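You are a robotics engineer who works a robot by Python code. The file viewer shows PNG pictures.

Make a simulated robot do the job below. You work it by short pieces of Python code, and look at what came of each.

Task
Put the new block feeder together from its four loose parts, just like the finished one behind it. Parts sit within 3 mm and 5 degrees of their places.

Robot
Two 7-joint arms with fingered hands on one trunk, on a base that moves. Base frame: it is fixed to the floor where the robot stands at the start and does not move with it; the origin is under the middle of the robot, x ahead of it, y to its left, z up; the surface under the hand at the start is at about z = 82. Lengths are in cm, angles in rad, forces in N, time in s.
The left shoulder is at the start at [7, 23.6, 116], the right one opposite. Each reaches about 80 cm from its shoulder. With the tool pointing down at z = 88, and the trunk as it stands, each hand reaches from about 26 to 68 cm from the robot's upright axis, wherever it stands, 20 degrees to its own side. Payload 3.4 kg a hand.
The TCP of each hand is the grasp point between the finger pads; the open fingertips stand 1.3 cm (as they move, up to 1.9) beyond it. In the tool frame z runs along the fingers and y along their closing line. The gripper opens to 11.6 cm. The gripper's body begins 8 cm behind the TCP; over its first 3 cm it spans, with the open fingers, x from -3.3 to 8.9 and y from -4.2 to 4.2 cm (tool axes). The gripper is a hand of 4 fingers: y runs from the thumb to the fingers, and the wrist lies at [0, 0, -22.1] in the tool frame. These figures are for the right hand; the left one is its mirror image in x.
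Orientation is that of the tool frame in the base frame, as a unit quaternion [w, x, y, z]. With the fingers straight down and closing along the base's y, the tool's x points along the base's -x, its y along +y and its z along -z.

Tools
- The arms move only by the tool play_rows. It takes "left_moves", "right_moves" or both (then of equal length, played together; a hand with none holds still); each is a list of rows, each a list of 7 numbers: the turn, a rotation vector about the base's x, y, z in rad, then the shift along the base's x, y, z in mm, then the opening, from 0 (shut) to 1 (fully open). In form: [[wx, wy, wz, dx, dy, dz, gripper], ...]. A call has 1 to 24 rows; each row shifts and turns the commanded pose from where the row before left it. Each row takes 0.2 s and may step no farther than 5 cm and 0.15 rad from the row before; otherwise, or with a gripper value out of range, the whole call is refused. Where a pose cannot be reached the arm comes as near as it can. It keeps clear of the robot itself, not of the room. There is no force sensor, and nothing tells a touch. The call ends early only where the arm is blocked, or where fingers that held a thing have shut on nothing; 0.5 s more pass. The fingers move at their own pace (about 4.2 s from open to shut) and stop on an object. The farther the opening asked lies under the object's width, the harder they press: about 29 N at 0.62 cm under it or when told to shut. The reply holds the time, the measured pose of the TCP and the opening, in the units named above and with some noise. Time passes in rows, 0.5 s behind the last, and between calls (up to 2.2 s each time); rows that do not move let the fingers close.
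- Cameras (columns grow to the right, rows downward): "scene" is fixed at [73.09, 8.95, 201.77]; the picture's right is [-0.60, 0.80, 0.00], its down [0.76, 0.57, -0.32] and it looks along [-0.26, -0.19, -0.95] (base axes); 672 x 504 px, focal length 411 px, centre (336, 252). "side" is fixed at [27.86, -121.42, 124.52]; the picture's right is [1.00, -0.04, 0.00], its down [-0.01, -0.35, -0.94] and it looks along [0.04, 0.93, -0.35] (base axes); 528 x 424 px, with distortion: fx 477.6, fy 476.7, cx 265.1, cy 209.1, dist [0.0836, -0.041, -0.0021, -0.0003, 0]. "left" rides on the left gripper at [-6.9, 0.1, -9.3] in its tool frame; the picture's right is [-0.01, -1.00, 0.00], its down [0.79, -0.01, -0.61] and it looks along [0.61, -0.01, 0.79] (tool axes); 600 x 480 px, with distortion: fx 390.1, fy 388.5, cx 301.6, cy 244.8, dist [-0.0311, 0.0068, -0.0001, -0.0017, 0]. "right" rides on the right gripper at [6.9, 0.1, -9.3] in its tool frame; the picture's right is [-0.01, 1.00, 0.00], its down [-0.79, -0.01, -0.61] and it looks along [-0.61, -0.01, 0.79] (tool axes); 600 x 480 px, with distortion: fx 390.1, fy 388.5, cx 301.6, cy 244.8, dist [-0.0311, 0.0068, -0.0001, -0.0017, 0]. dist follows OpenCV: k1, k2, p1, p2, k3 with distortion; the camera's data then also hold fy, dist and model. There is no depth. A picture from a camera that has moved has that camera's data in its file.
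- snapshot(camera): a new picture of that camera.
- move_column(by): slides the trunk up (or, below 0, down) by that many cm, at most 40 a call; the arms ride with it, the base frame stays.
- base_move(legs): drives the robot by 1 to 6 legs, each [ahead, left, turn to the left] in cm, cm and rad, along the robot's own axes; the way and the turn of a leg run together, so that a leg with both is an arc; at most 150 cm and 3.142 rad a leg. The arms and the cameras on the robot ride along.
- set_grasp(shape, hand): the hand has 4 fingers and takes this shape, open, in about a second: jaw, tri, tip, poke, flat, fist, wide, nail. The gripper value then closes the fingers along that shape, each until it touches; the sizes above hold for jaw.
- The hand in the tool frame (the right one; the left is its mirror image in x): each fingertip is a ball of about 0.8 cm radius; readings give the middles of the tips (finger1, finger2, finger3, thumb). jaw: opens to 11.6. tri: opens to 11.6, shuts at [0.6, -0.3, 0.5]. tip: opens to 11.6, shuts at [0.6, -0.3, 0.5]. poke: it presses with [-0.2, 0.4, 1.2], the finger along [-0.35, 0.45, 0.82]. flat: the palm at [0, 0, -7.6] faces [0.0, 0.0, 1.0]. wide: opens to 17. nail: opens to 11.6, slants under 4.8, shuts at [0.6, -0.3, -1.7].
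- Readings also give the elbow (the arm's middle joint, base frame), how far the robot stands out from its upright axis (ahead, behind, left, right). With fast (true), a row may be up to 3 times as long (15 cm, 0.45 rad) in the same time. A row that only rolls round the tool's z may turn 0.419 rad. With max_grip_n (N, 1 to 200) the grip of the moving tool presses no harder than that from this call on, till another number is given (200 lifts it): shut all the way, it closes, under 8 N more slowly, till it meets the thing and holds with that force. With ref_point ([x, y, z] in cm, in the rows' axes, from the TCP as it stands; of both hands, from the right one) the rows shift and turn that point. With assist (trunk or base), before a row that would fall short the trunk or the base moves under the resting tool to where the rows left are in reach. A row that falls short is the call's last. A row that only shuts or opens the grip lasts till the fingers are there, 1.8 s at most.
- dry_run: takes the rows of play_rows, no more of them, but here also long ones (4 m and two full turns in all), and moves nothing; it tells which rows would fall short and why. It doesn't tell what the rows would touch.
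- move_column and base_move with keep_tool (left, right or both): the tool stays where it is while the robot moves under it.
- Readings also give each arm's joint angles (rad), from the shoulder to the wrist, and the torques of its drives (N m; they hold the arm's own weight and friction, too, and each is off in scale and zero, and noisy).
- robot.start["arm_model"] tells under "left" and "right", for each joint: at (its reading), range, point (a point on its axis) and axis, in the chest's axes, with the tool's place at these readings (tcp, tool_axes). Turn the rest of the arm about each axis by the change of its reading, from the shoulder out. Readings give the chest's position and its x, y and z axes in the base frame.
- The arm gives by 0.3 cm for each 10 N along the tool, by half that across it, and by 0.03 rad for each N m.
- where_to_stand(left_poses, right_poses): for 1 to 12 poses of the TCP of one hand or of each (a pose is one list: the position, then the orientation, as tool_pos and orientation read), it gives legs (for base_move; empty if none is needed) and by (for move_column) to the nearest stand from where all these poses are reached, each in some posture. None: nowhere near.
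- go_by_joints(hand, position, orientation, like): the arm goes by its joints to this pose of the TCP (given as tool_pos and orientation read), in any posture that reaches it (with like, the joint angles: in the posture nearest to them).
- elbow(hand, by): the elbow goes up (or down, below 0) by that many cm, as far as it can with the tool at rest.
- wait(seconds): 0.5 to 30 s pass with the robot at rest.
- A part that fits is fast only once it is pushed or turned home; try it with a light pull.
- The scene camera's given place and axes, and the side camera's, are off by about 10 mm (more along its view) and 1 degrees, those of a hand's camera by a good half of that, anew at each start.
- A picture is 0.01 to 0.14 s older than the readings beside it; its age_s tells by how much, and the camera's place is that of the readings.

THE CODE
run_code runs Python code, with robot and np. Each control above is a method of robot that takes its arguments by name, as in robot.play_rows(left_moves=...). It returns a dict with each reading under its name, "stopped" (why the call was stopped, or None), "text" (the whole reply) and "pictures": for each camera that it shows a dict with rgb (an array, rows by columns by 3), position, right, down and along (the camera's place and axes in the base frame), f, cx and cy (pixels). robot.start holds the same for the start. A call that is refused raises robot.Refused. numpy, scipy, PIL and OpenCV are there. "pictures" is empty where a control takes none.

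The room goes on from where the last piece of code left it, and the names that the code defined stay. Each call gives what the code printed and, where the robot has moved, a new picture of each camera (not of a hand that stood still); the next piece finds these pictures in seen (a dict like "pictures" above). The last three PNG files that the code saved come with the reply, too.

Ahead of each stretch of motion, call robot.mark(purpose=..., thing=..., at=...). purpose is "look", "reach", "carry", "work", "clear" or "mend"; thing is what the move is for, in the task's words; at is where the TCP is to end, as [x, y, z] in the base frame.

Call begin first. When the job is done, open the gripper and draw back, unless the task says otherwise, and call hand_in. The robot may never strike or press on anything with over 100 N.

Request:
begin()

```text
The code runs in /workdir/runs/start0.
time_s: 0.0
left_tool_pos: [41.2, 1.3, 118.62]
left_orientation: [0.0, -0.001, 1.0, 0.001]
left_grip_width: 11.63
left_shape: jaw
left_fingertips: [[-1.93, 6.57, 0.49], [1.94, 6.62, 0.51], [1.88, -6.64, 0.48], [-1.97, -6.52, 0.51]]
left_joint angles: [1.951, 0.229, -1.243, 1.428, -1.23, 2.011, -0.232]
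left_joint torques: [11.29, 1.17, 4.75, -0.72, 0.1, -0.06, 0.08]
left_elbow: [32.09, 27.19, 127.01]
right_tool_pos: [34.9, -32.88, 110.46]
right_orientation: [0.0, 0.0, 1.0, 0.001]
right_grip_width: 11.6
right_shape: jaw
right_fingertips: [[1.96, 6.65, 0.51], [-1.9, 6.65, 0.48], [-1.95, -6.66, 0.49], [1.96, -6.67, 0.44]]
right_joint angles: [1.868, 1.403, -1.309, 2.108, -1.222, 2.011, 2.36]
right_joint torques: [5.93, -2.13, 4.89, -1.34, -0.04, 0.03, 0.08]
right_elbow: [13.59, -49.98, 118.83]
trunk travel left (down, up): [-66.7, 27.3]
robot x, y, heading: [0.21, -0.03, 0.001]
stands out: [50.7, 26.3, 34.0, 56.9]
chest position: [0.27, -0.21, 116.01]
chest axes: [[1.0, 0.0, -0.0024], [0.0, 1.0, 0.0013], [0.0024, -0.0013, 1.0]]
at 0 s; pictures: scene, right, left, side
```

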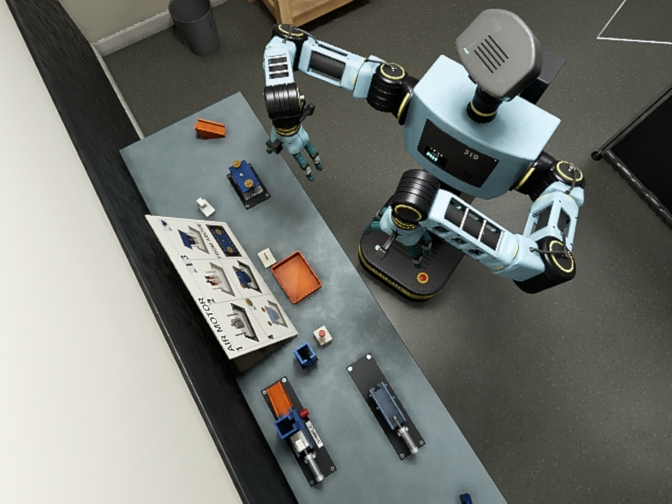

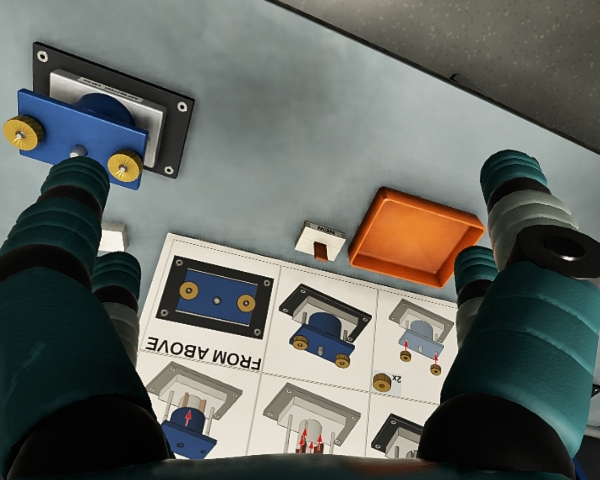

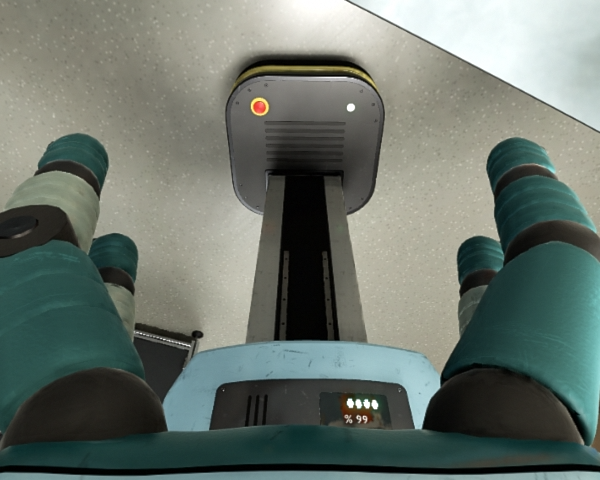

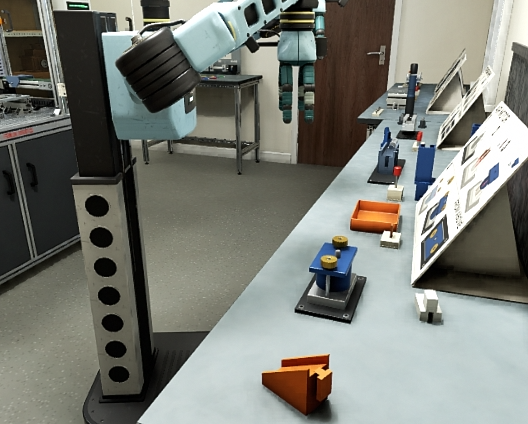

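```python
import numpy as np, cv2
from PIL import Image
print(robot.start.keys())
for k,v in robot.start['pictures'].items():
    print(k, {a:(b if a!='rgb' else b.shape) for a,b in v.items()})
print(robot.start['arm_model'])
def crop(p,box,s,name):
    im=Image.fromarray(p['rgb'] if isinstance(p,dict) else p).crop(box)
    im=im.resize((int(im.width*s),int(im.height*s)),Image.LANCZOS); im.save(name)
S=robot.start['pictures']
crop(S['scene'],(240,310,500,504),5,'a.png')
crop(S['scene'],(160,90,360,320),5,'b.png')
crop(S['side'],(250,40,528,424),3,'c.png')
```

```text
dict_keys(['stopped', 'text', 'time_s', 'left_tool_pos', 'left_orientation', 'left_grip_width', 'left_shape', 'left_fingertips', 'left_joint angles', 'left_joint torques', 'left_elbow', 'right_tool_pos', 'right_orientation', 'right_grip_width', 'right_shape', 'right_fingertips', 'right_joint angles', 'right_joint torques', 'right_elbow', 'trunk travel left (down, up)', 'robot x, y, heading', 'stands out', 'chest position', 'chest axes', 'pictures', 'arm_model'])
scene {'position': array([ 73.09,   8.95, 201.77]), 'right': array([-0.5979,  0.8016,  0.    ]), 'down': array([ 0.7587,  0.566 , -0.3225]), 'along': array([-0.2585, -0.1928, -0.9466]), 'f': 410.9, 'cx': 336.0, 'cy': 252.0, 'age_s': 0.022, 'rgb': (504, 672, 3)}
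right {'position': array([ 28.1 , -32.95, 119.76]), 'right': array([1.04e-02, 1.00e+00, 6.00e-04]), 'down': array([ 0.796 , -0.0087,  0.6053]), 'along': array([ 0.6052, -0.0059, -0.7961]), 'f': 390.1, 'cx': 301.6, 'cy': 244.8, 'fy': 388.5, 'dist': array([-0.0311,  0.0068, -0.0001, -0.0017,  0.    ]), 'model': 'radial', 'age_s': 0.037, 'rgb': (480, 600, 3)}
left {'position': array([ 48.08,   1.26, 127.86]), 'right': array([ 0.0096, -1.    , -0.001 ]), 'down': array([-0.7953, -0.0083,  0.6062]), 'along': array([-0.6062, -0.005 , -0.7953]), 'f': 390.1, 'cx': 301.6, 'cy': 244.8, 'fy': 388.5, 'dist': array([-0.0311,  0.0068, -0.0001, -0.0017,  0.    ]), 'model': 'radial', 'age_s': 0.033, 'rgb': (480, 600, 3)}
side {'position': array([  27.86, -121.42,  124.52]), 'right': array([ 0.9991, -0.0424,  0.    ]), 'down': array([-0.015 , -0.3523, -0.9358]), 'along': array([ 0.0397,  0.9349, -0.3526]), 'f': 477.6, 'cx': 265.1, 'cy': 209.1, 'fy': 476.7, 'dist': array([ 0.0836, -0.041 , -0.0021, -0.0003,  0.    ]), 'model': 'radial', 'age_s': 0.05, 'rgb': (424, 528, 3)}
{'left': {'at': [1.9511, 0.22794, -1.24337, 1.42698, -1.23028, 2.0101, -0.23283], 'range': [[-1.15192, 2.96706], [-0.40143, 2.56563], [-2.56563, 2.56563], [0.03491, 2.51327], [-2.86234, 2.86234], [-2.00713, 2.00713], [-3.00197, 3.00197]], 'point': [[6.73, 17.07, 0.0], [6.73, 23.76, -0.01], [14.14, 25.62, 2.98], [31.67, 27.31, 11.02], [36.21, 19.78, 16.05], [40.48, 1.62, 24.87], [40.5, 1.61, 19.37]], 'axis': [[0.0, -1.0, 0.0013], [-0.3734, 0.0012, 0.9277], [-0.9037, -0.2264, -0.3634], [0.4209, -0.3144, -0.8509], [-0.207, 0.88, -0.4275], [0.973, 0.2307, 0.0037], [-0.0041, 0.0015, 1.0]], 'slides': [False, False, False, False, False, False, False], 'tcp': [40.57, 1.59, 2.73], 'tool_axes': [[-1.0, 0.0001, -0.0041], [0.0001, 1.0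, -0.0015], [0.0041, -0.0015, -1.0]]}, 'right': {'at': [1.86733, 1.40394, -1.30917, 2.10783, -1.22138, 2.01114, 2.36021], 'range': [[-1.15192, 2.96706], [-0.40143, 2.56563], [-2.56563, 2.56563], [0.03491, 2.51327], [-2.86234, 2.86234], [-2.00713, 2.00713], [-3.00197, 3.00197]], 'point': [[6.73, -16.77, 0.05], [6.73, -23.46, 0.06], [8.03, -31.55, 0.47], [13.46, -49.97, 2.94], [21.24, -45.92, 7.99], [34.36, -32.65, 16.81], [34.38, -32.66, 11.31]], 'axis': [[0.0, -1.0, 0.0013], [0.2944, -0.0012, -0.9557], [0.1586, -0.9861, 0.0501], [-0.5282, -0.0419, 0.8481], [0.6356, 0.6429, 0.4275], [-0.7099, 0.7043, -0.0038], [0.0037, -0.0016, -1.0]], 'slides': [False, False, False, False, False, False, False], 'tcp': [34.44, -32.68, -5.33], 'tool_axes': [[-1.0, 0.0, -0.0037], [0.0, 1.0, -0.0016], [0.0037, -0.0016, -1.0]]}}
at 0 s; pictures: a.png, b.png, c.png
```

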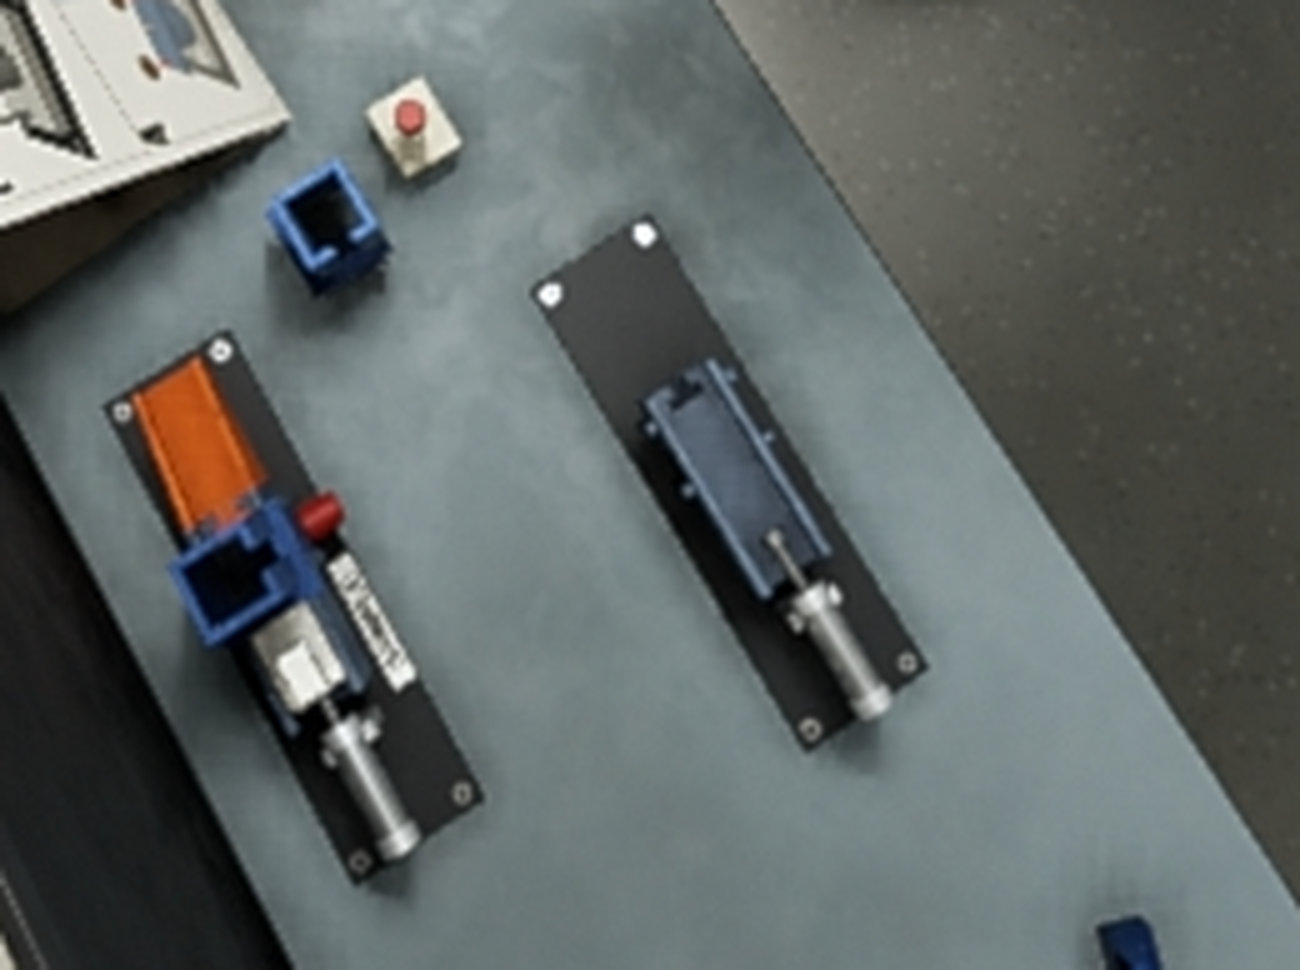

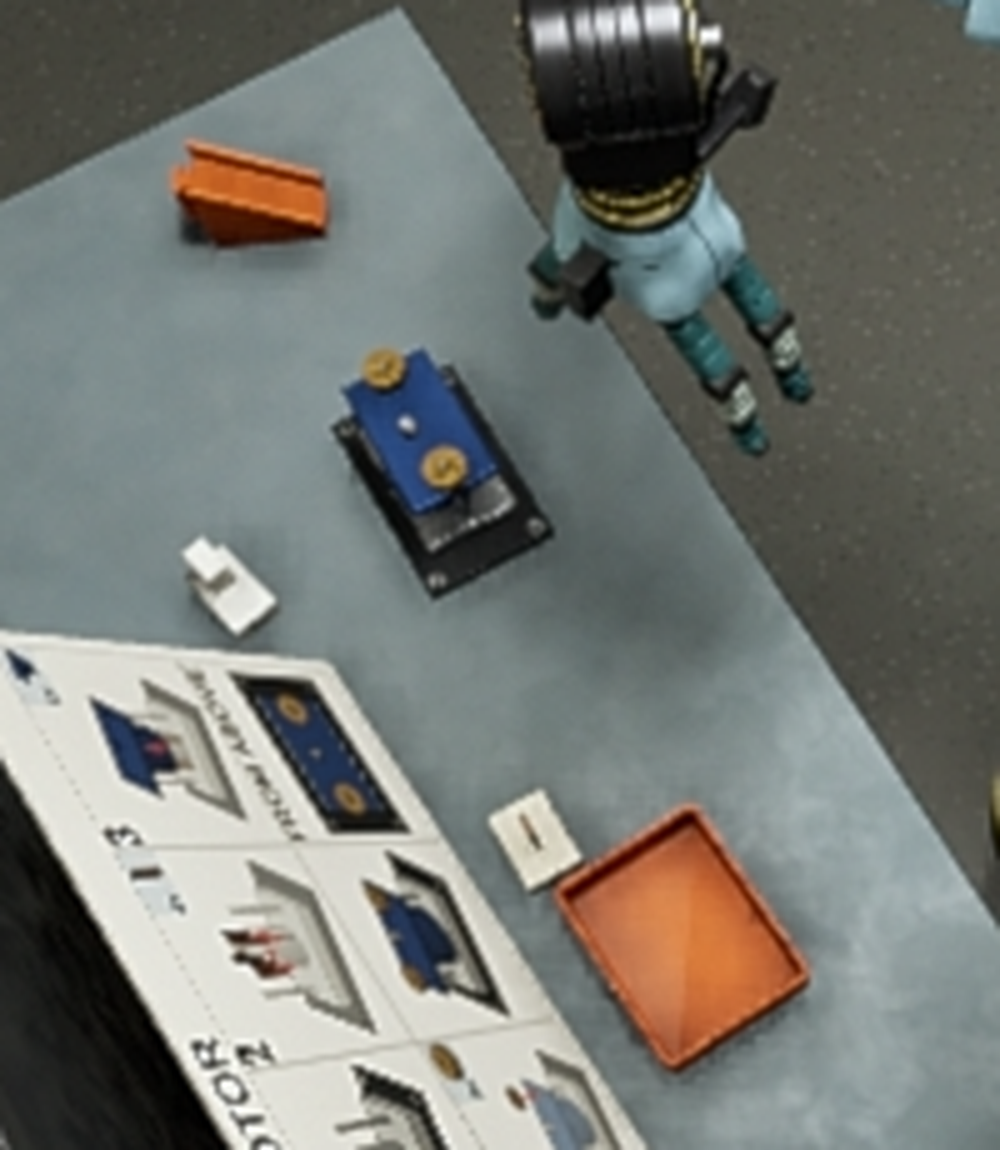

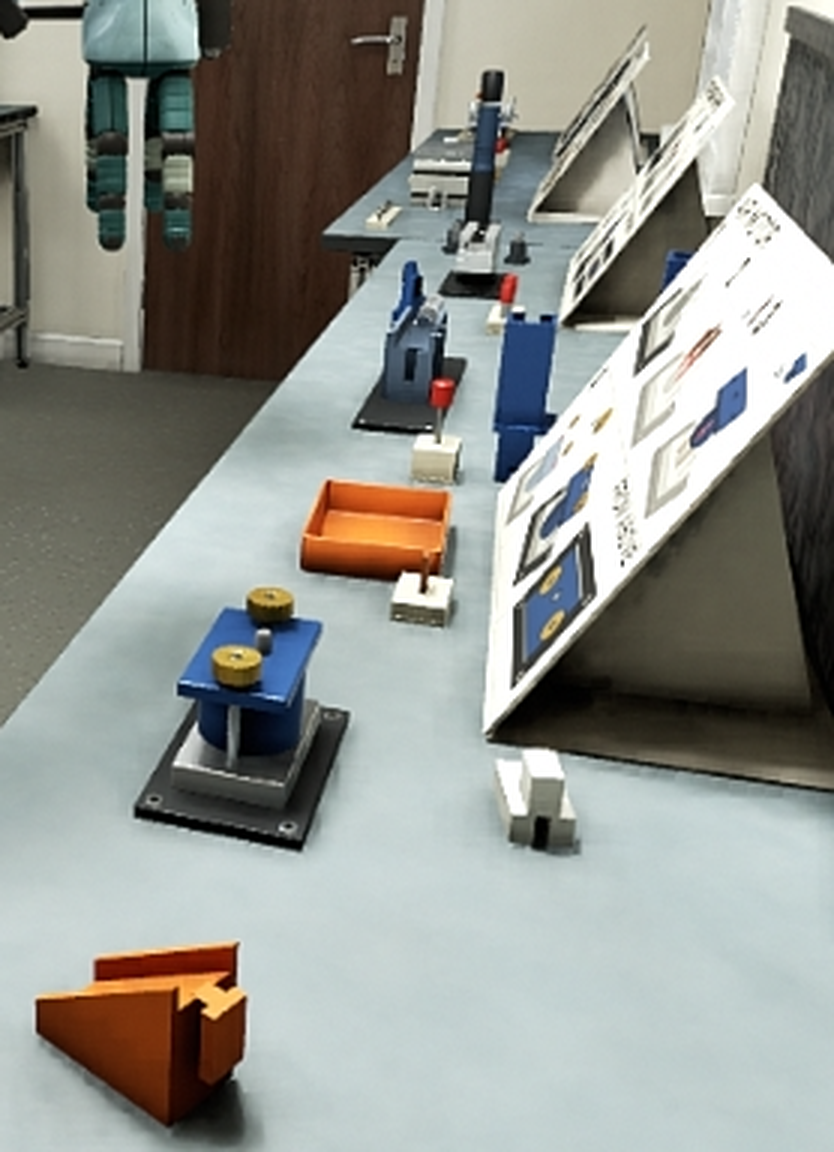

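```python
from scipy.spatial.transform import Rotation as Rot
def K_of(p):
    return np.array([[p['f'],0,p['cx']],[0,p.get('fy',p['f']),p['cy']],[0,0,1.]]), np.array(p.get('dist',np.zeros(5)),float)
def Rcam(p):
    R=np.array([p['right'],p['down'],p['along']],float).T
    u,_,vt=np.linalg.svd(R); return u@vt
def ray(p,u,v):
    K,d=K_of(p)
    n=cv2.undistortPoints(np.array([[[u,v]]],float),K,d)[0,0]
    r=Rcam(p)@np.array([n[0],n[1],1]); return np.array(p['position'],float), r/np.linalg.norm(r)
def onz(p,u,v,z):
    o,r=ray(p,u,v); return o+r*(z-o[2])/r[2]
def proj(p,P):
    K,d=K_of(p); P=np.atleast_2d(np.array(P,float))
    c=(P-np.array(p['position']))@Rcam(p)
    return cv2.projectPoints(c,np.zeros(3),np.zeros(3),K,d)[0][:,0]
def tri(obs):
    A=np.zeros((3,3));b=np.zeros(3)
    for p,u,v in obs:
        o,r=ray(p,u,v);M=np.eye(3)-np.outer(r,r);A+=M;b+=M@o
    X=np.linalg.solve(A,b)
    return X,[np.round(proj(p,X)[0]-[u,v],1) for p,u,v in obs]
def snap(cam,n=1):
    ps=[]
    for i in range(n):
        r=robot.snapshot(camera=cam); ps.append(r['pictures'][cam])
    p=dict(ps[0]); p['rgb']=np.clip(np.mean([q['rgb'].astype(float) for q in ps],0)+.5,0,255).astype(np.uint8)
    for k in ['position','right','down','along']: p[k]=np.mean([q[k] for q in ps],0)
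    p['r']=r
    return p
np.set_printoptions(precision=2,suppress=True,linewidth=160)
sc0=snap('scene',8); sd0=snap('side',8)
print(sc0['r']['text'])
crop(sc0,(255,365,355,495),9,'a.png')
crop(sc0,(335,345,435,470),9,'b.png')
crop(sd0,(350,110,460,220),9,'c.png')
for n,(u,v) in dict(edge1=(240,92),edge2=(500,492),back=(120,151),chute=(210,133),pusher=(206,208),pin=(323,336),mag=(307,360),A=(346,368),B=(369.5,352.5),C=(425.5,443),D=(401.5,460),fA=(261,391),fB=(286,376),fC=(336.7,469.5),fD=(311,487)).items():
    print(n,onz(sc0,u,v,82))
```

```text
taken
edge1 [ 12.66 -78.65  82.  ]
edge2 [67.39 57.25 82.  ]
back [ 55.04 -95.07  82.  ]
chute [ 31.69 -75.63  82.  ]
pusher [ 53.32 -57.63  82.  ]
pin [63.1  -3.17 82.  ]
mag [71.13 -2.74 82.  ]
A [66.3   7.39 82.  ]
B [58.88 10.23 82.  ]
C [69.15 35.7  82.  ]
D [76.36 32.85 82.  ]
fA [85.26 -7.8  82.  ]
fB [78.05 -4.77 82.  ]
fC [88.32 20.54 82.  ]
fD [95.52 17.65 82.  ]
at 0 s; pictures: a.png, b.png, c.png
```

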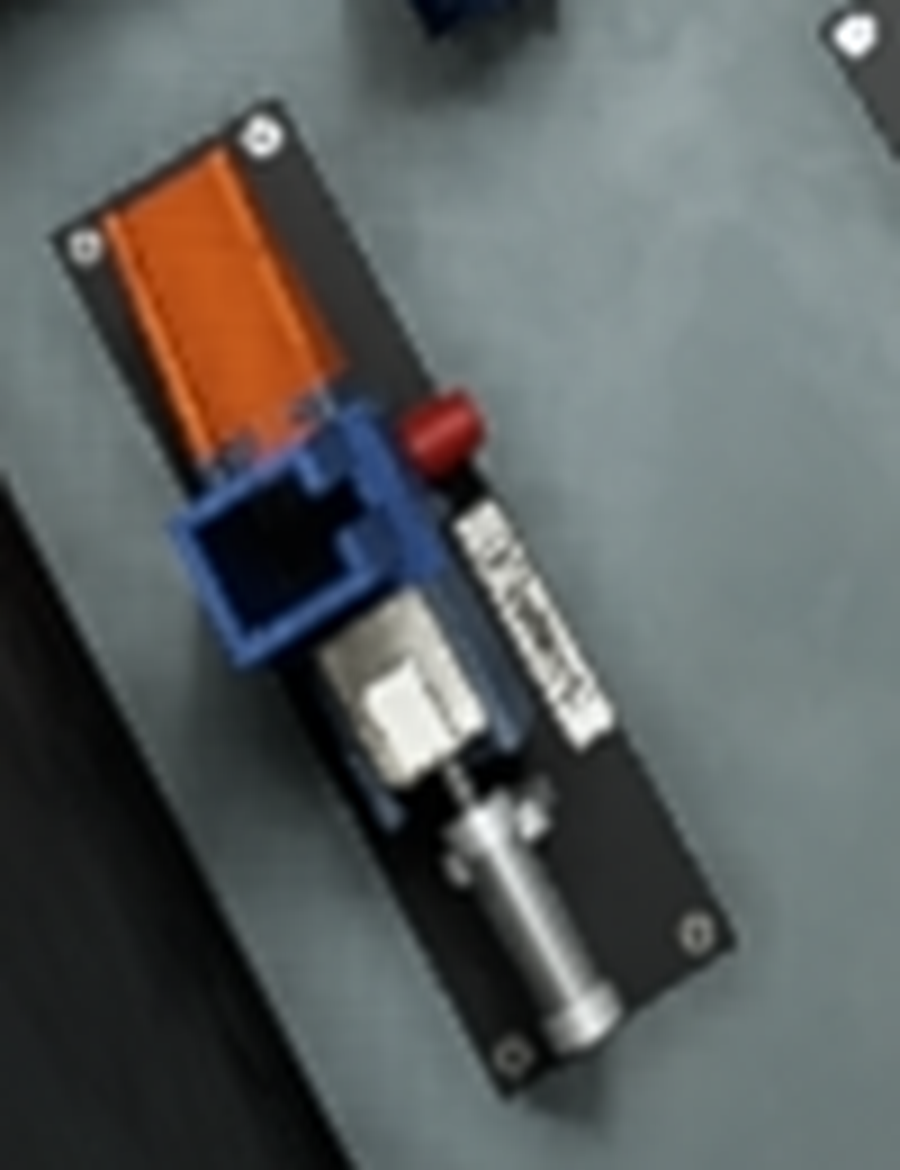

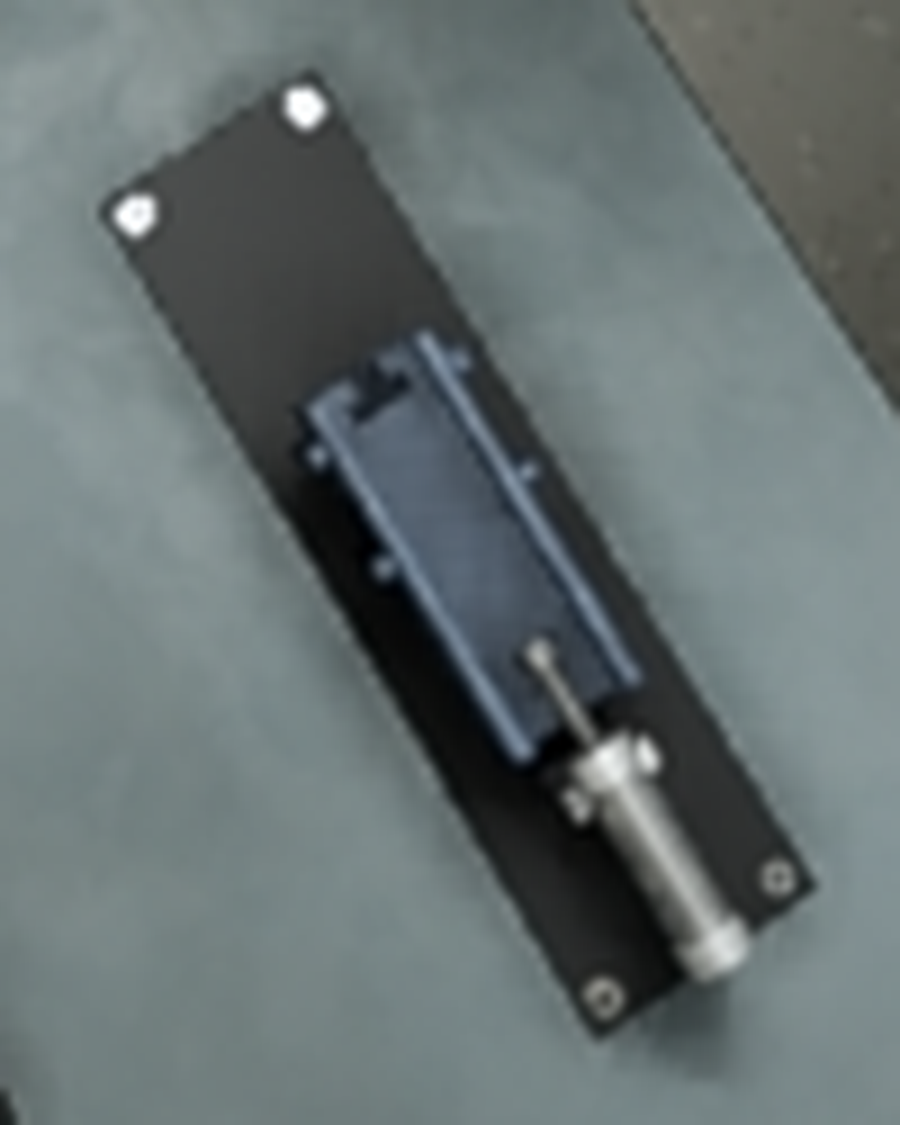

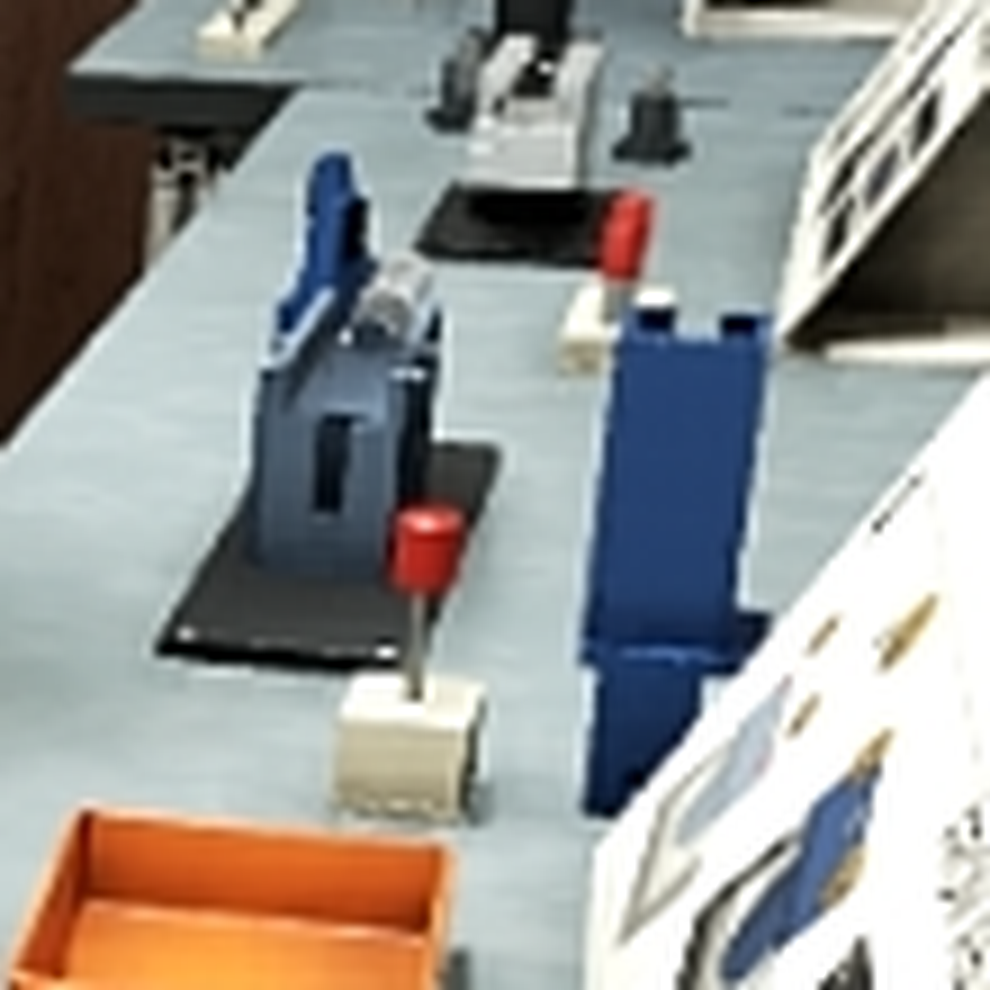

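```python
from PIL import ImageDraw, ImageFont
def gcrop(p,box,s,name,step=10,pts=None,lines=None,gamma=1.0,grid=False):
    rgb=p['rgb'] if isinstance(p,dict) else p
    if gamma!=1.0: rgb=(255*(rgb/255.)**gamma).astype(np.uint8)
    im=Image.fromarray(rgb).crop(box)
    im=im.resize((int(im.width*s),int(im.height*s)),Image.BICUBIC)
    d=ImageDraw.Draw(im)
    f=lambda u,v:((u-box[0]+.5)*s,(v-box[1]+.5)*s)
    for u in range((box[0]//step+1)*step,box[2],step):
        x=f(u,0)[0]; d.line([x,0,x,8],fill=(255,255,0)); d.text((x+2,8),str(u),fill=(255,255,0))
        if grid:
            for v in range((box[1]//step+1)*step,box[3],step):
                y=f(0,v)[1]; d.ellipse([x-1,y-1,x+1,y+1],fill=(255,255,0))
    for v in range((box[1]//step+1)*step,box[3],step):
        y=f(0,v)[1]; d.line([0,y,8,y],fill=(255,255,0)); d.text((10,y-5),str(v),fill=(255,255,0))
    if lines is not None:
        for L in lines:
            col=(0,255,0)
            if isinstance(L,tuple): L,col=L
            d.line([f(*q) for q in L],fill=col,width=1)
    if pts is not None:
        for q in pts:
            x,y=f(*q); d.ellipse([x-2,y-2,x+2,y+2],outline=(255,0,255))
    if name: im.save(name)
    return im
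def hcat(ims,name):
    W=sum(i.width for i in ims);H=max(i.height for i in ims)
    o=Image.new('RGB',(W,H));x=0
    for i in ims:o.paste(i,(x,0));x+=i.width
    o.save(name)
hcat([gcrop(sd0,(255,345,340,424),8,None,grid=True),gcrop(sc0,(188,108,232,148),14,None,grid=True)],'a.png')
hcat([gcrop(sd0,(405,280,455,330),13,None,grid=True),gcrop(sc0,(188,190,224,226),18,None,grid=True)],'b.png')
hcat([gcrop(sc0,(285,318,340,376),14,None,grid=True),gcrop(S['right'],(80,200,150,270),8,None,grid=True)],'c.png')
```

```text
at 0 s; pictures: a.png, b.png, c.png
```

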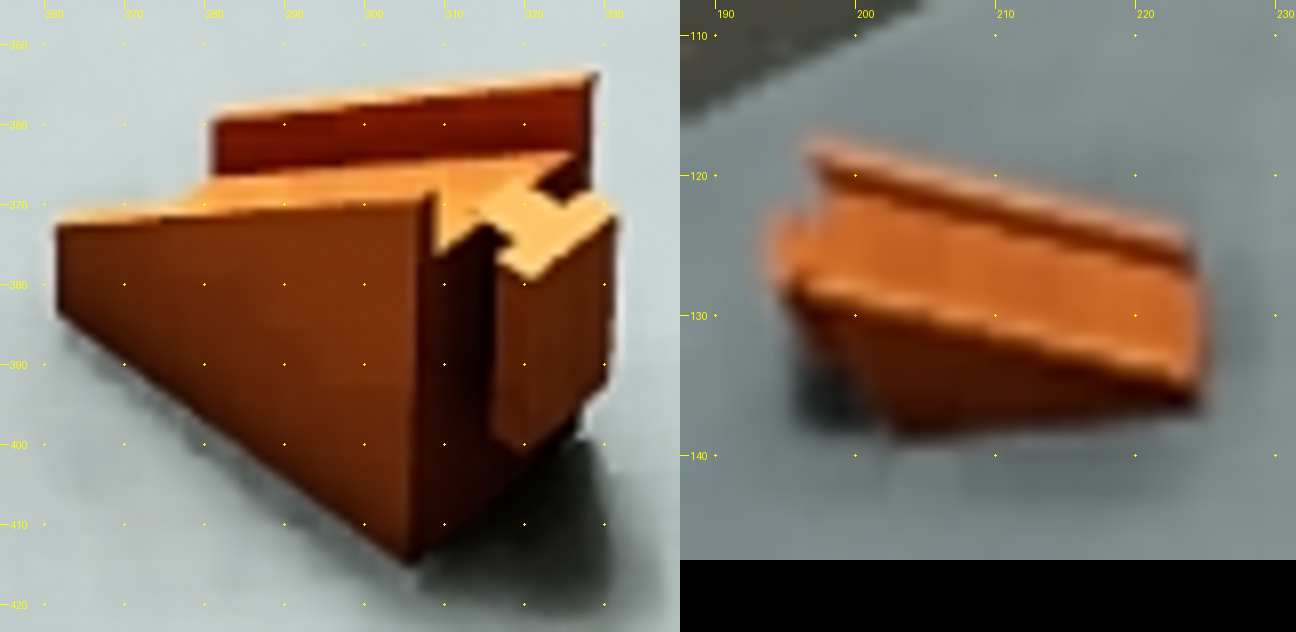

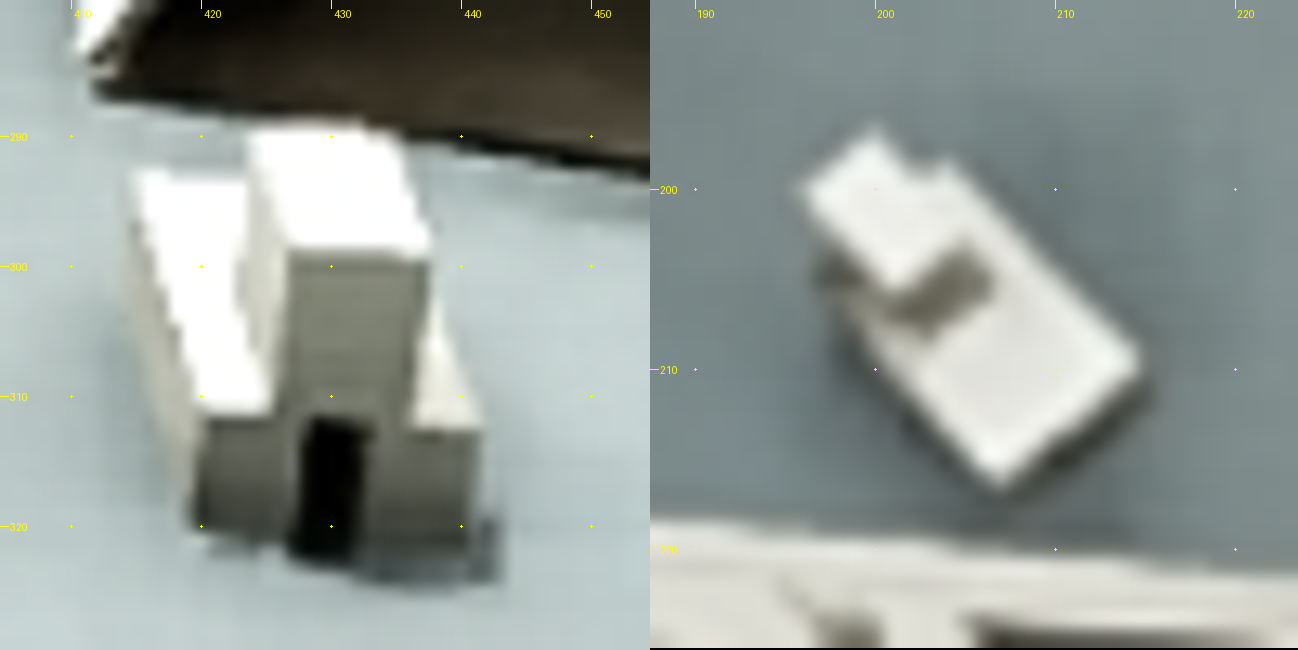

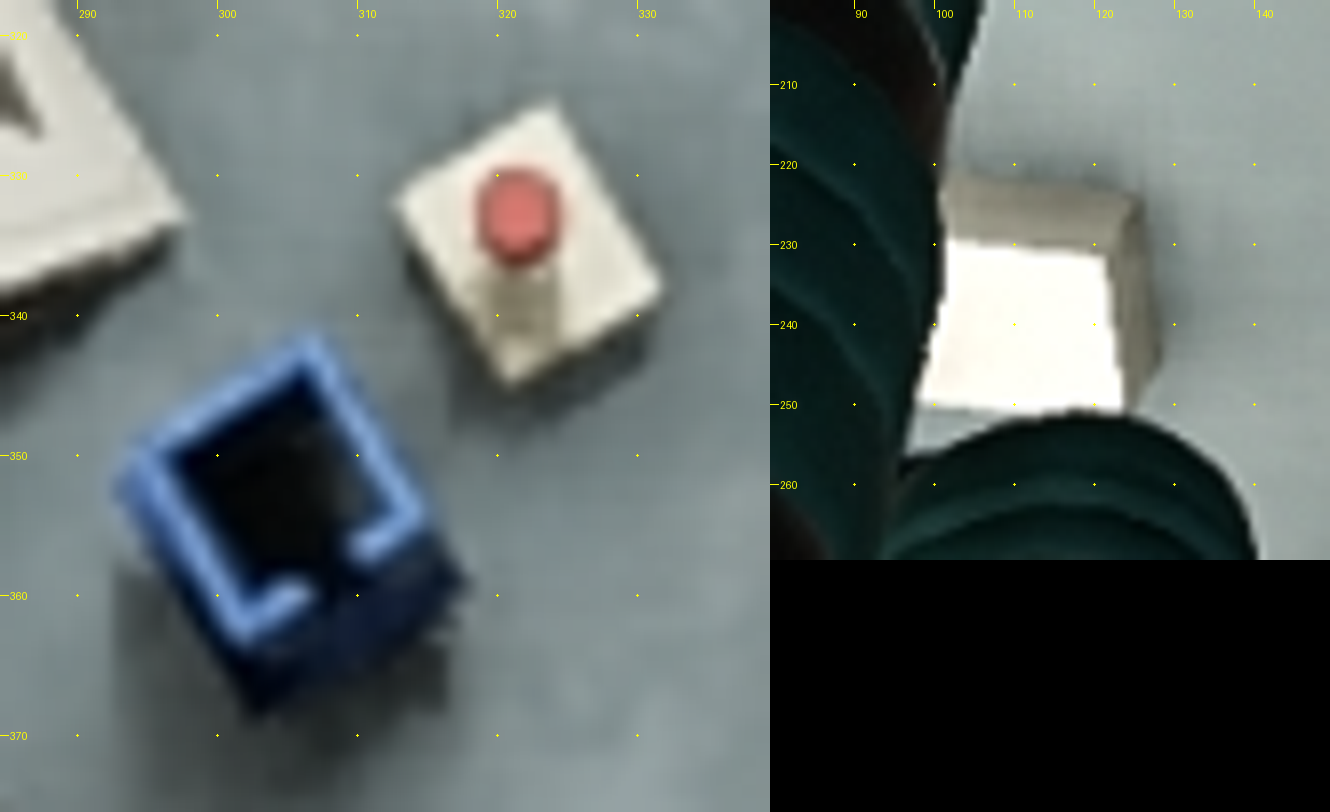

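```python
TH=np.radians(-21.9)
RB=Rot.from_euler('z',TH).as_matrix()   # bench->base
B=lambda P:np.array(P)@RB     # base->bench
Wd=lambda P:np.array(P)@RB.T  # bench->base
for n,a,b in [('ch top near(side)',(307,369),(197,117.5)),('ch top far',(328.5,353.5),(195,128)),('ch low near top',(261.5,371.5),(224,124.5)),('ch low far top',(281,358.5),(224,134.5)),
  ('push tab L',(426.5,298.7),(200,196.3)),('push tab R',(437.5,299),(195.7,200)),('push front L',(414.8,292.6),(214.7,209.5)),('pin top',(397.3,167.5),(321.5,332.5)),('mag top a',(418,147.5),(306.5,341.3)),('mag top b',(434.5,147.5),(294,350)),
  ('plate B',(367,182),(369.5,352.5)),('plate D',(405.3,159),(401.5,460))]:
    X,e=tri([(sd0,*a),(sc0,*b)]); print(n,X,B(X),e)
for n,a in [('ch b1',(261.5,383.5)),('ch b2',(306,415.5)),('ch b3',(326.5,399)),('pu L',(419,320.5)),('pu R',(440.5,321.7))]:
    X=onz(sd0,*a,82);print(n,X,B(X))
for n,a in [('ch b3',(203,138.7)),('ch b4',(224.7,136.7))]:
    X=onz(sc0,*a,82);print(n,X,B(X))
print(B(onz(S['right'],125,223.5,82)),B(onz(S['right'],128.5,243,82)))
print('edge',B(onz(S['right'],268,0,82)),B(onz(S['right'],598,153,82)))
print('board',B(onz(S['right'],167,232,82)),B(onz(sc0,297,333,82)), B(tri([(sd0,503,101),(sc0,229,358)])[0]))
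```

```text
ch top near(side) [ 33.38 -77.95  89.39] [ 60.05 -59.87  89.39] [array([-8.7, -2.4]), array([-2.4,  1.8])]
ch top far [ 36.44 -75.64  89.47] [ 62.03 -56.58  89.47] [array([-5.9, -1.5]), array([-1.8,  1.2])]
ch low near top [ 28.45 -72.3   84.68] [ 53.36 -56.47  84.68] [array([-8.4, -2.6]), array([-2.4,  2.2])]
ch low far top [ 31.19 -69.8   84.52] [ 54.98 -53.13  84.52] [array([-7.2, -2.1]), array([-2.2,  1.9])]
push tab L [ 53.35 -59.7   86.69] [ 71.77 -35.49  86.69] [array([-8.5, -1.1]), array([-3.6,  1.7])]
push tab R [ 55.   -59.88  86.7 ] [ 73.36 -35.05  86.7 ] [array([-8. , -0.9]), array([-3.4,  1.6])]
push front L [ 53.65 -54.19  84.49] [ 69.99 -30.27  84.49] [array([-8.2, -1.1]), array([-3.7,  1.9])]
pin top [65.01 -3.67 91.22] [61.69 20.84 91.22] [array([-7. , -0.8]), array([-5.4,  3.7])]
mag top a [69.37 -4.8  96.54] [66.16 21.42 96.54] [array([-6.9, -0.4]), array([-5.5,  3.6])]
mag top b [72.95 -6.02 96.71] [69.93 21.63 96.71] [array([-7.2, -0.2]), array([-5.8,  3.6])]
plate B [60.91  9.65 83.39] [52.91 31.67 83.39] [array([-6.8, -1.2]), array([-5.5,  4.2])]
plate D [78.45 31.64 84.1 ] [60.99 58.62 84.1 ] [array([-7.2, -0.8]), array([-7.2,  5.4])]
ch b1 [ 29.51 -71.83  82.  ] [ 54.17 -55.64  82.  ]
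ch b2 [ 34.51 -77.35  82.  ] [ 60.87 -58.9   82.  ]
ch b3 [ 37.34 -74.83  82.  ] [ 62.55 -55.5   82.  ]
pu L [ 54.36 -58.69  82.  ] [ 72.33 -34.18  82.  ]
pu R [ 57.52 -59.09  82.  ] [ 75.41 -33.37  82.  ]
ch b3 [ 34.8 -76.   82. ] [ 60.64 -57.54  82.  ]
ch b4 [ 29.8  -70.62  82.  ] [ 53.99 -54.41  82.  ]
[ 69.67 -30.06  82.  ] [ 72.48 -29.35  82.  ]
edge [ 42.27 -21.51  82.  ] [42.48 14.97 82.  ]
board [ 69.12 -25.24  82.  ] [65.69 15.95 82.  ] [ 82.54  17.08 108.72]
at 0 s; pictures: none, as the robot has not moved
```

```python
from scipy.optimize import least_squares
AM=robot.start['arm_model']
def q2R(q): return Rot.from_quat([q[1],q[2],q[3],q[0]]).as_matrix()
def R2q(R):
    q=Rot.from_matrix(R).as_quat(); return [float(q[3]),float(q[0]),float(q[1]),float(q[2])]
def fk(h,q):
    m=AM[h];R=np.eye(3);t=np.zeros(3);pts=[]
    for i in range(7):
        a=np.array(m['axis'][i]);a/=np.linalg.norm(a);p=np.array(m['point'][i])
        pts.append(R@p+t)
        Ri=Rot.from_rotvec(a*(q[i]-m['at'][i])).as_matrix()
        t=R@(p-Ri@p)+t;R=R@Ri
    return R@np.array(m['tcp'])+t, R@np.array(m['tool_axes']).T, np.array(pts)
def ik(h,P,R,q0,w=0.02):
    rg=np.array(AM[h]['range']);q0=np.clip(q0,rg[:,0]+1e-3,rg[:,1]-1e-3)
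    def f(q):
        p,r,_=fk(h,q); return np.r_[p-P,30*Rot.from_matrix(r@R.T).as_rotvec(),w*(q-q0)]
    s=least_squares(f,q0,bounds=(rg[:,0],rg[:,1])); return s.x,np.linalg.norm(s.fun[:6])
def Rdown(h,camaz,tilt=0):
    # bench-frame orientation: fingers down, hand camera toward azimuth camaz (deg); tilt>0 leans the wrist toward the camera side
    c=np.array([np.cos(np.radians(camaz)),np.sin(np.radians(camaz)),0]); t=np.radians(tilt)
    z=np.array([0,0,-1.])*np.cos(t)-c*np.sin(t); cc=c*np.cos(t)+np.array([0,0,-1.])*np.sin(t)
    x=cc if h=='right' else -cc
    return np.array([x,np.cross(z,x),z]).T
for n,a in dict(bin=(200,50),pallet=(290,27),cart=(597,155)).items(): print(n,B(onz(sc0,*a,0)))
print('base front',onz(S['left'],305,65,15),onz(S['left'],305,76,25),onz(S['left'],226,130,25))
def test(h,stand,P,R,q0=None):
    q0=robot.start[h+'_joint angles'] if q0 is None else q0
    q,e=ik(h,np.array(P)-np.array(stand),R,np.array(q0)); print(h,P,q,round(e,2),'elbow',fk(h,q)[2][3]+stand); return q
for zc in (116,126):
    st=np.array([12,-47,zc])
    q=test('left',st,[71.5,-34,100],Rdown('left',-75));q=test('left',st,[71.5,-34,85],Rdown('left',-75),q)
    q2=test('right',st,[59,-56,100],Rdown('right',-26),[1.2,0.6,-1,1.5,-1,1.4,0]);q2=test('right',st,[59,-56,85],Rdown('right',-26),q2)
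    st=np.array([12,42,zc])
    test('left',st,[56,49,92],Rdown('left',90),q);test('right',st,[56,37,88],Rdown('right',90),q2)
```

```text
bin [  31.79 -180.77    0.  ]
pallet [ -25.21 -167.81    0.  ]
cart [-127.13    4.19    0.  ]
base front [23.4   0.18 15.  ] [22.99  0.24 25.  ] [ 8.79 21.48 25.  ]
left [71.5, -34, 100] [ 1.66  0.29 -1.52  0.93 -1.55  1.69 -2.24] 0.0 elbow [ 45.65 -18.23 118.56]
left [71.5, -34, 85] [ 1.42  0.27 -1.6   0.89 -1.64  1.42 -2.25] 0.0 elbow [ 45.53 -18.72 111.79]
right [59, -56, 100] [ 1.54  0.52 -1.36  1.66 -1.57  1.77  0.02] 0.0 elbow [ 43.82 -81.72 116.07]
right [59, -56, 85] [ 1.31  0.53 -1.52  1.63 -1.8   1.5  -0.01] 0.0 elbow [ 43.01 -81.8  109.87]
left [56, 49, 92] [ 1.42  0.52 -1.46  1.78 -1.69  1.63  1.25] 0.0 elbow [ 43.67  76.84 112.64]
right [56, 37, 88] [ 1.42  0.46 -1.58  1.72 -1.71  1.52 -1.87] 0.0 elbow [ 44.22   8.96 112.19]
left [71.5, -34, 100] [ 1.51  0.3  -1.59  0.95 -1.6   1.5  -2.23] 0.0 elbow [ 45.66 -17.95 124.24]
left [71.5, -34, 85] [ 1.25  0.1  -1.65  0.56 -1.65  1.24 -2.4 ] 0.0 elbow [ 44.76 -23.27 117.13]
right [59, -56, 100] [ 1.38  0.54 -1.46  1.67 -1.73  1.6   0.  ] 0.0 elbow [ 43.27 -82.1  121.71]
right [59, -56, 85] [ 1.16  0.46 -1.61  1.46 -1.92  1.32 -0.06] 0.0 elbow [ 42.31 -80.04 115.65]
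left [56, 49, 92] [ 0.65  0.27 -0.83  1.69 -2.47  1.93  0.91] 0.0 elbow [ 36.56  70.91 105.7 ]
right [56, 37, 88] [ 1.3   0.4  -1.74  1.59 -1.83  1.31 -1.9 ] 0.0 elbow [ 43.94  10.35 118.74]
at 0 s; pictures: none, as the robot has not moved
```

```python
last=robot.start
def state(r):
    global last
    if 'left_tool_pos' in r: last=r
    return r
def pose(h,r=None):
    r=r or last
    return B(r[h+'_tool_pos']), RB.T@q2R(r[h+'_orientation'])
def show(r,hs=('left','right')):
    print('t',r.get('time_s'),'stopped',r['stopped'],'base',B(list(r['robot x, y, heading'][:2])+[0])[:2],r['robot x, y, heading'][2],'chest z',r['chest position'][2])
    for h in hs:
        p,R=pose(h,r); print(h,p,'x',R[:,0].round(3).tolist(),'z',R[:,2].round(3).tolist(),'w',r[h+'_grip_width'],'q',r[h+'_joint angles'],'\n   tips',r[h+'_fingertips'],'tq',r[h+'_joint torques'])
def leg_to(u,v,head=TH):
    x,y,h=last['robot x, y, heading'];d=Wd([u,v,0])[:2]-[x,y]
    d=np.array([[np.cos(h),np.sin(h)],[-np.sin(h),np.cos(h)]])@d; t=head-h
    if abs(t)>1e-4: d=np.linalg.solve(np.array([[np.sin(t),-(1-np.cos(t))],[1-np.cos(t),np.sin(t)]])/t,d)
    return [float(d[0]),float(d[1]),float(t)]
R0=snap('right',4);L0=snap('left',4)
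lg=leg_to(13,-46);print(lg)
robot.mark(purpose='reach',thing='pusher and chute (loose parts of the block feeder)',at=Wd([54,-45,118.6]).tolist())
r=state(robot.base_move(legs=[lg]));print(r['text']);show(r)
```

```text
[3.8131016645755937, -47.93701218854501, -0.38322710618675815]
time_s: 3.6
left_tool_pos: [33.32, -62.0, 118.7]
left_orientation: [-0.001, 0.188, 0.982, 0.002]
left_grip_width: 11.63
left_shape: jaw
left_fingertips: [[-1.93, 6.57, 0.49], [1.94, 6.62, 0.51], [1.88, -6.64, 0.48], [-1.97, -6.52, 0.51]]
left_joint angles: [1.951, 0.227, -1.244, 1.424, -1.23, 2.012, -0.234]
left_joint torques: [11.03, 2.09, 4.74, -0.24, 0.06, -0.09, 0.03]
left_elbow: [34.64, -34.85, 126.65]
right_tool_pos: [14.97, -91.6, 110.39]
right_orientation: [-0.001, 0.189, 0.982, 0.002]
right_grip_width: 11.6
right_shape: jaw
right_fingertips: [[1.96, 6.65, 0.51], [-1.9, 6.65, 0.48], [-1.95, -6.66, 0.49], [1.96, -6.67, 0.44]]
right_joint angles: [1.866, 1.405, -1.309, 2.107, -1.222, 2.011, 2.36]
right_joint torques: [5.86, -2.69, 4.96, -1.47, 0.06, 0.02, 0.14]
right_elbow: [-11.2, -99.19, 118.58]
trunk travel left (down, up): [-66.7, 27.3]
robot x, y, heading: [-5.39, -47.63, -0.378]
stands out: [50.7, 26.3, 33.9, 57.0]
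chest position: [-5.11, -48.21, 115.95]
chest axes: [[0.9289, -0.3704, -0.0023], [0.3704, 0.9289, 0.002], [0.0014, -0.0027, 1.0]]
t 3.6 stopped None base [ 12.76 -46.2 ] -0.378 chest z 115.95
left [ 54.04 -45.1  118.7 ] x [-1.0, -0.004, 0.003] z [-0.003, 0.004, -1.0] w 11.63 q [1.951, 0.227, -1.244, 1.424, -1.23, 2.012, -0.234] 
   tips [[-1.93, 6.57, 0.49], [1.94, 6.62, 0.51], [1.88, -6.64, 0.48], [-1.97, -6.52, 0.51]] tq [11.03, 2.09, 4.74, -0.24, 0.06, -0.09, 0.03]
right [ 48.06 -79.41 110.39] x [-1.0, -0.002, 0.003] z [-0.003, 0.004, -1.0] w 11.6 q [1.866, 1.405, -1.309, 2.107, -1.222, 2.011, 2.36] 
   tips [[1.96, 6.65, 0.51], [-1.9, 6.65, 0.48], [-1.95, -6.66, 0.49], [1.96, -6.67, 0.44]] tq [5.86, -2.69, 4.96, -1.47, 0.06, 0.02, 0.14]
at 4 s; pictures: scene, right, left, side
```

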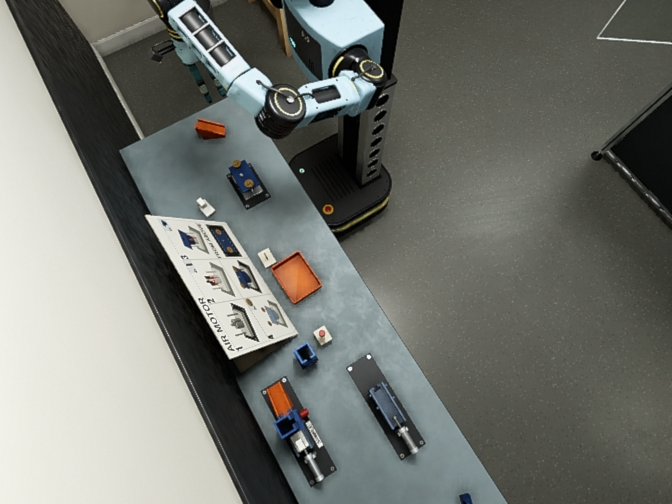

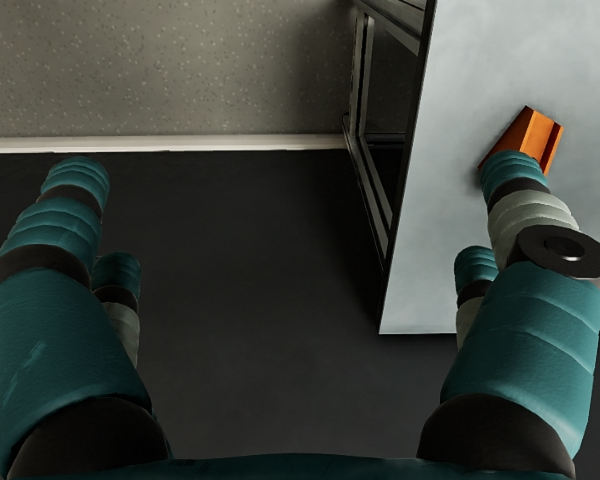

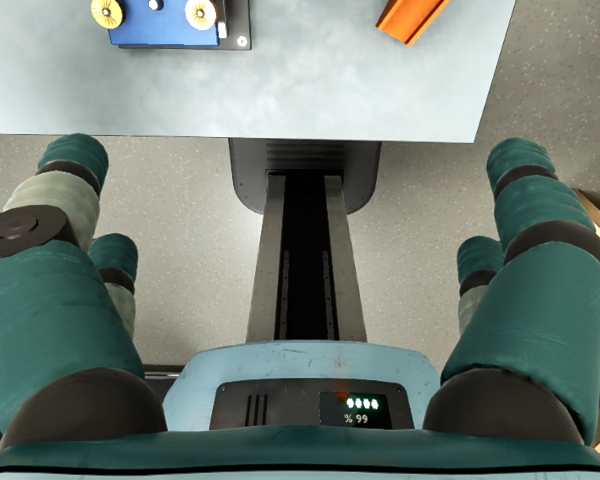

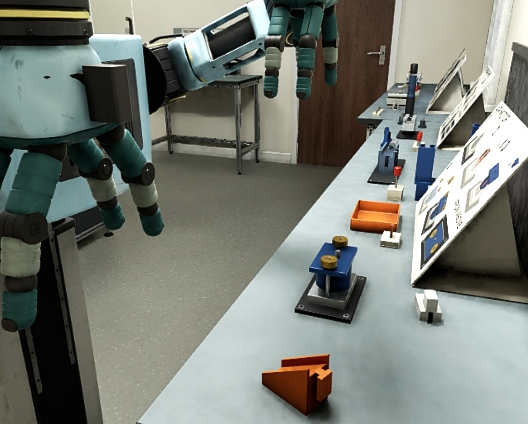

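```python
def hsnap(h,n=4):
    p=snap(h,n); p['hand']=h; p['tcp']=pose(h); p['rd']=last; return p
R1=hsnap('right');L1=hsnap('left');sd1=snap('side',4);sc1=snap('scene',4);sd1['rd']=last;sc1['rd']=last
print(R1['r'].keys())
for i in range(3):
    p=robot.snapshot(camera='right')['pictures']['right'];print(p['position'],p['along'].tolist(),p['right'].tolist())
hcat([gcrop(R1,(470,95,575,185),6,None,grid=True),gcrop(L1,(365,0,460,60),7,None,grid=True)],'a.png')
for n,a,b in [('low R top',(533.5,111.5),(411,46)),('low L top',(563.5,127),(378,28))]:
    X,e=tri([(R1,*a),(L1,*b)]); print(n,B(X),e, B(onz(R1,*a,83.5)),B(onz(L1,*b,83.5)))
print(B(onz(R1,526.5,105.5,82)),B(onz(R1,478,168,82)))
print(B(onz(L1,0,133.5,82)),B(onz(L1,473,142,82)))
```

```text
dict_keys(['stopped', 'text', 'taken', 'pictures'])
[  8.42 -89.05 119.7 ] [0.5608, -0.2276, -0.796] [0.3797, 0.9251, 0.003]
[  8.42 -89.05 119.7 ] [0.5608, -0.2276, -0.796] [0.3797, 0.9251, 0.003]
[  8.42 -89.05 119.7 ] [0.5608, -0.2276, -0.796] [0.3797, 0.9251, 0.003]
low R top [ 53.19 -56.9   82.38] [array([ 1.7, -1.8]), array([ 1.3, -1.8])] [ 52.99 -57.68  83.5 ] [ 53.2  -56.51  83.5 ]
low L top [ 54.8 -53.2  82.2] [array([ 1.7, -1.7]), array([ 1.2, -1.8])] [ 54.48 -54.21  83.5 ] [ 54.8  -52.87  83.5 ]
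[ 52.91 -57.67  82.  ] [ 59.56 -60.7   82.  ]
[42.63 -8.13 82.  ] [ 42.26 -66.54  82.  ]
at 4 s; pictures: a.png
```

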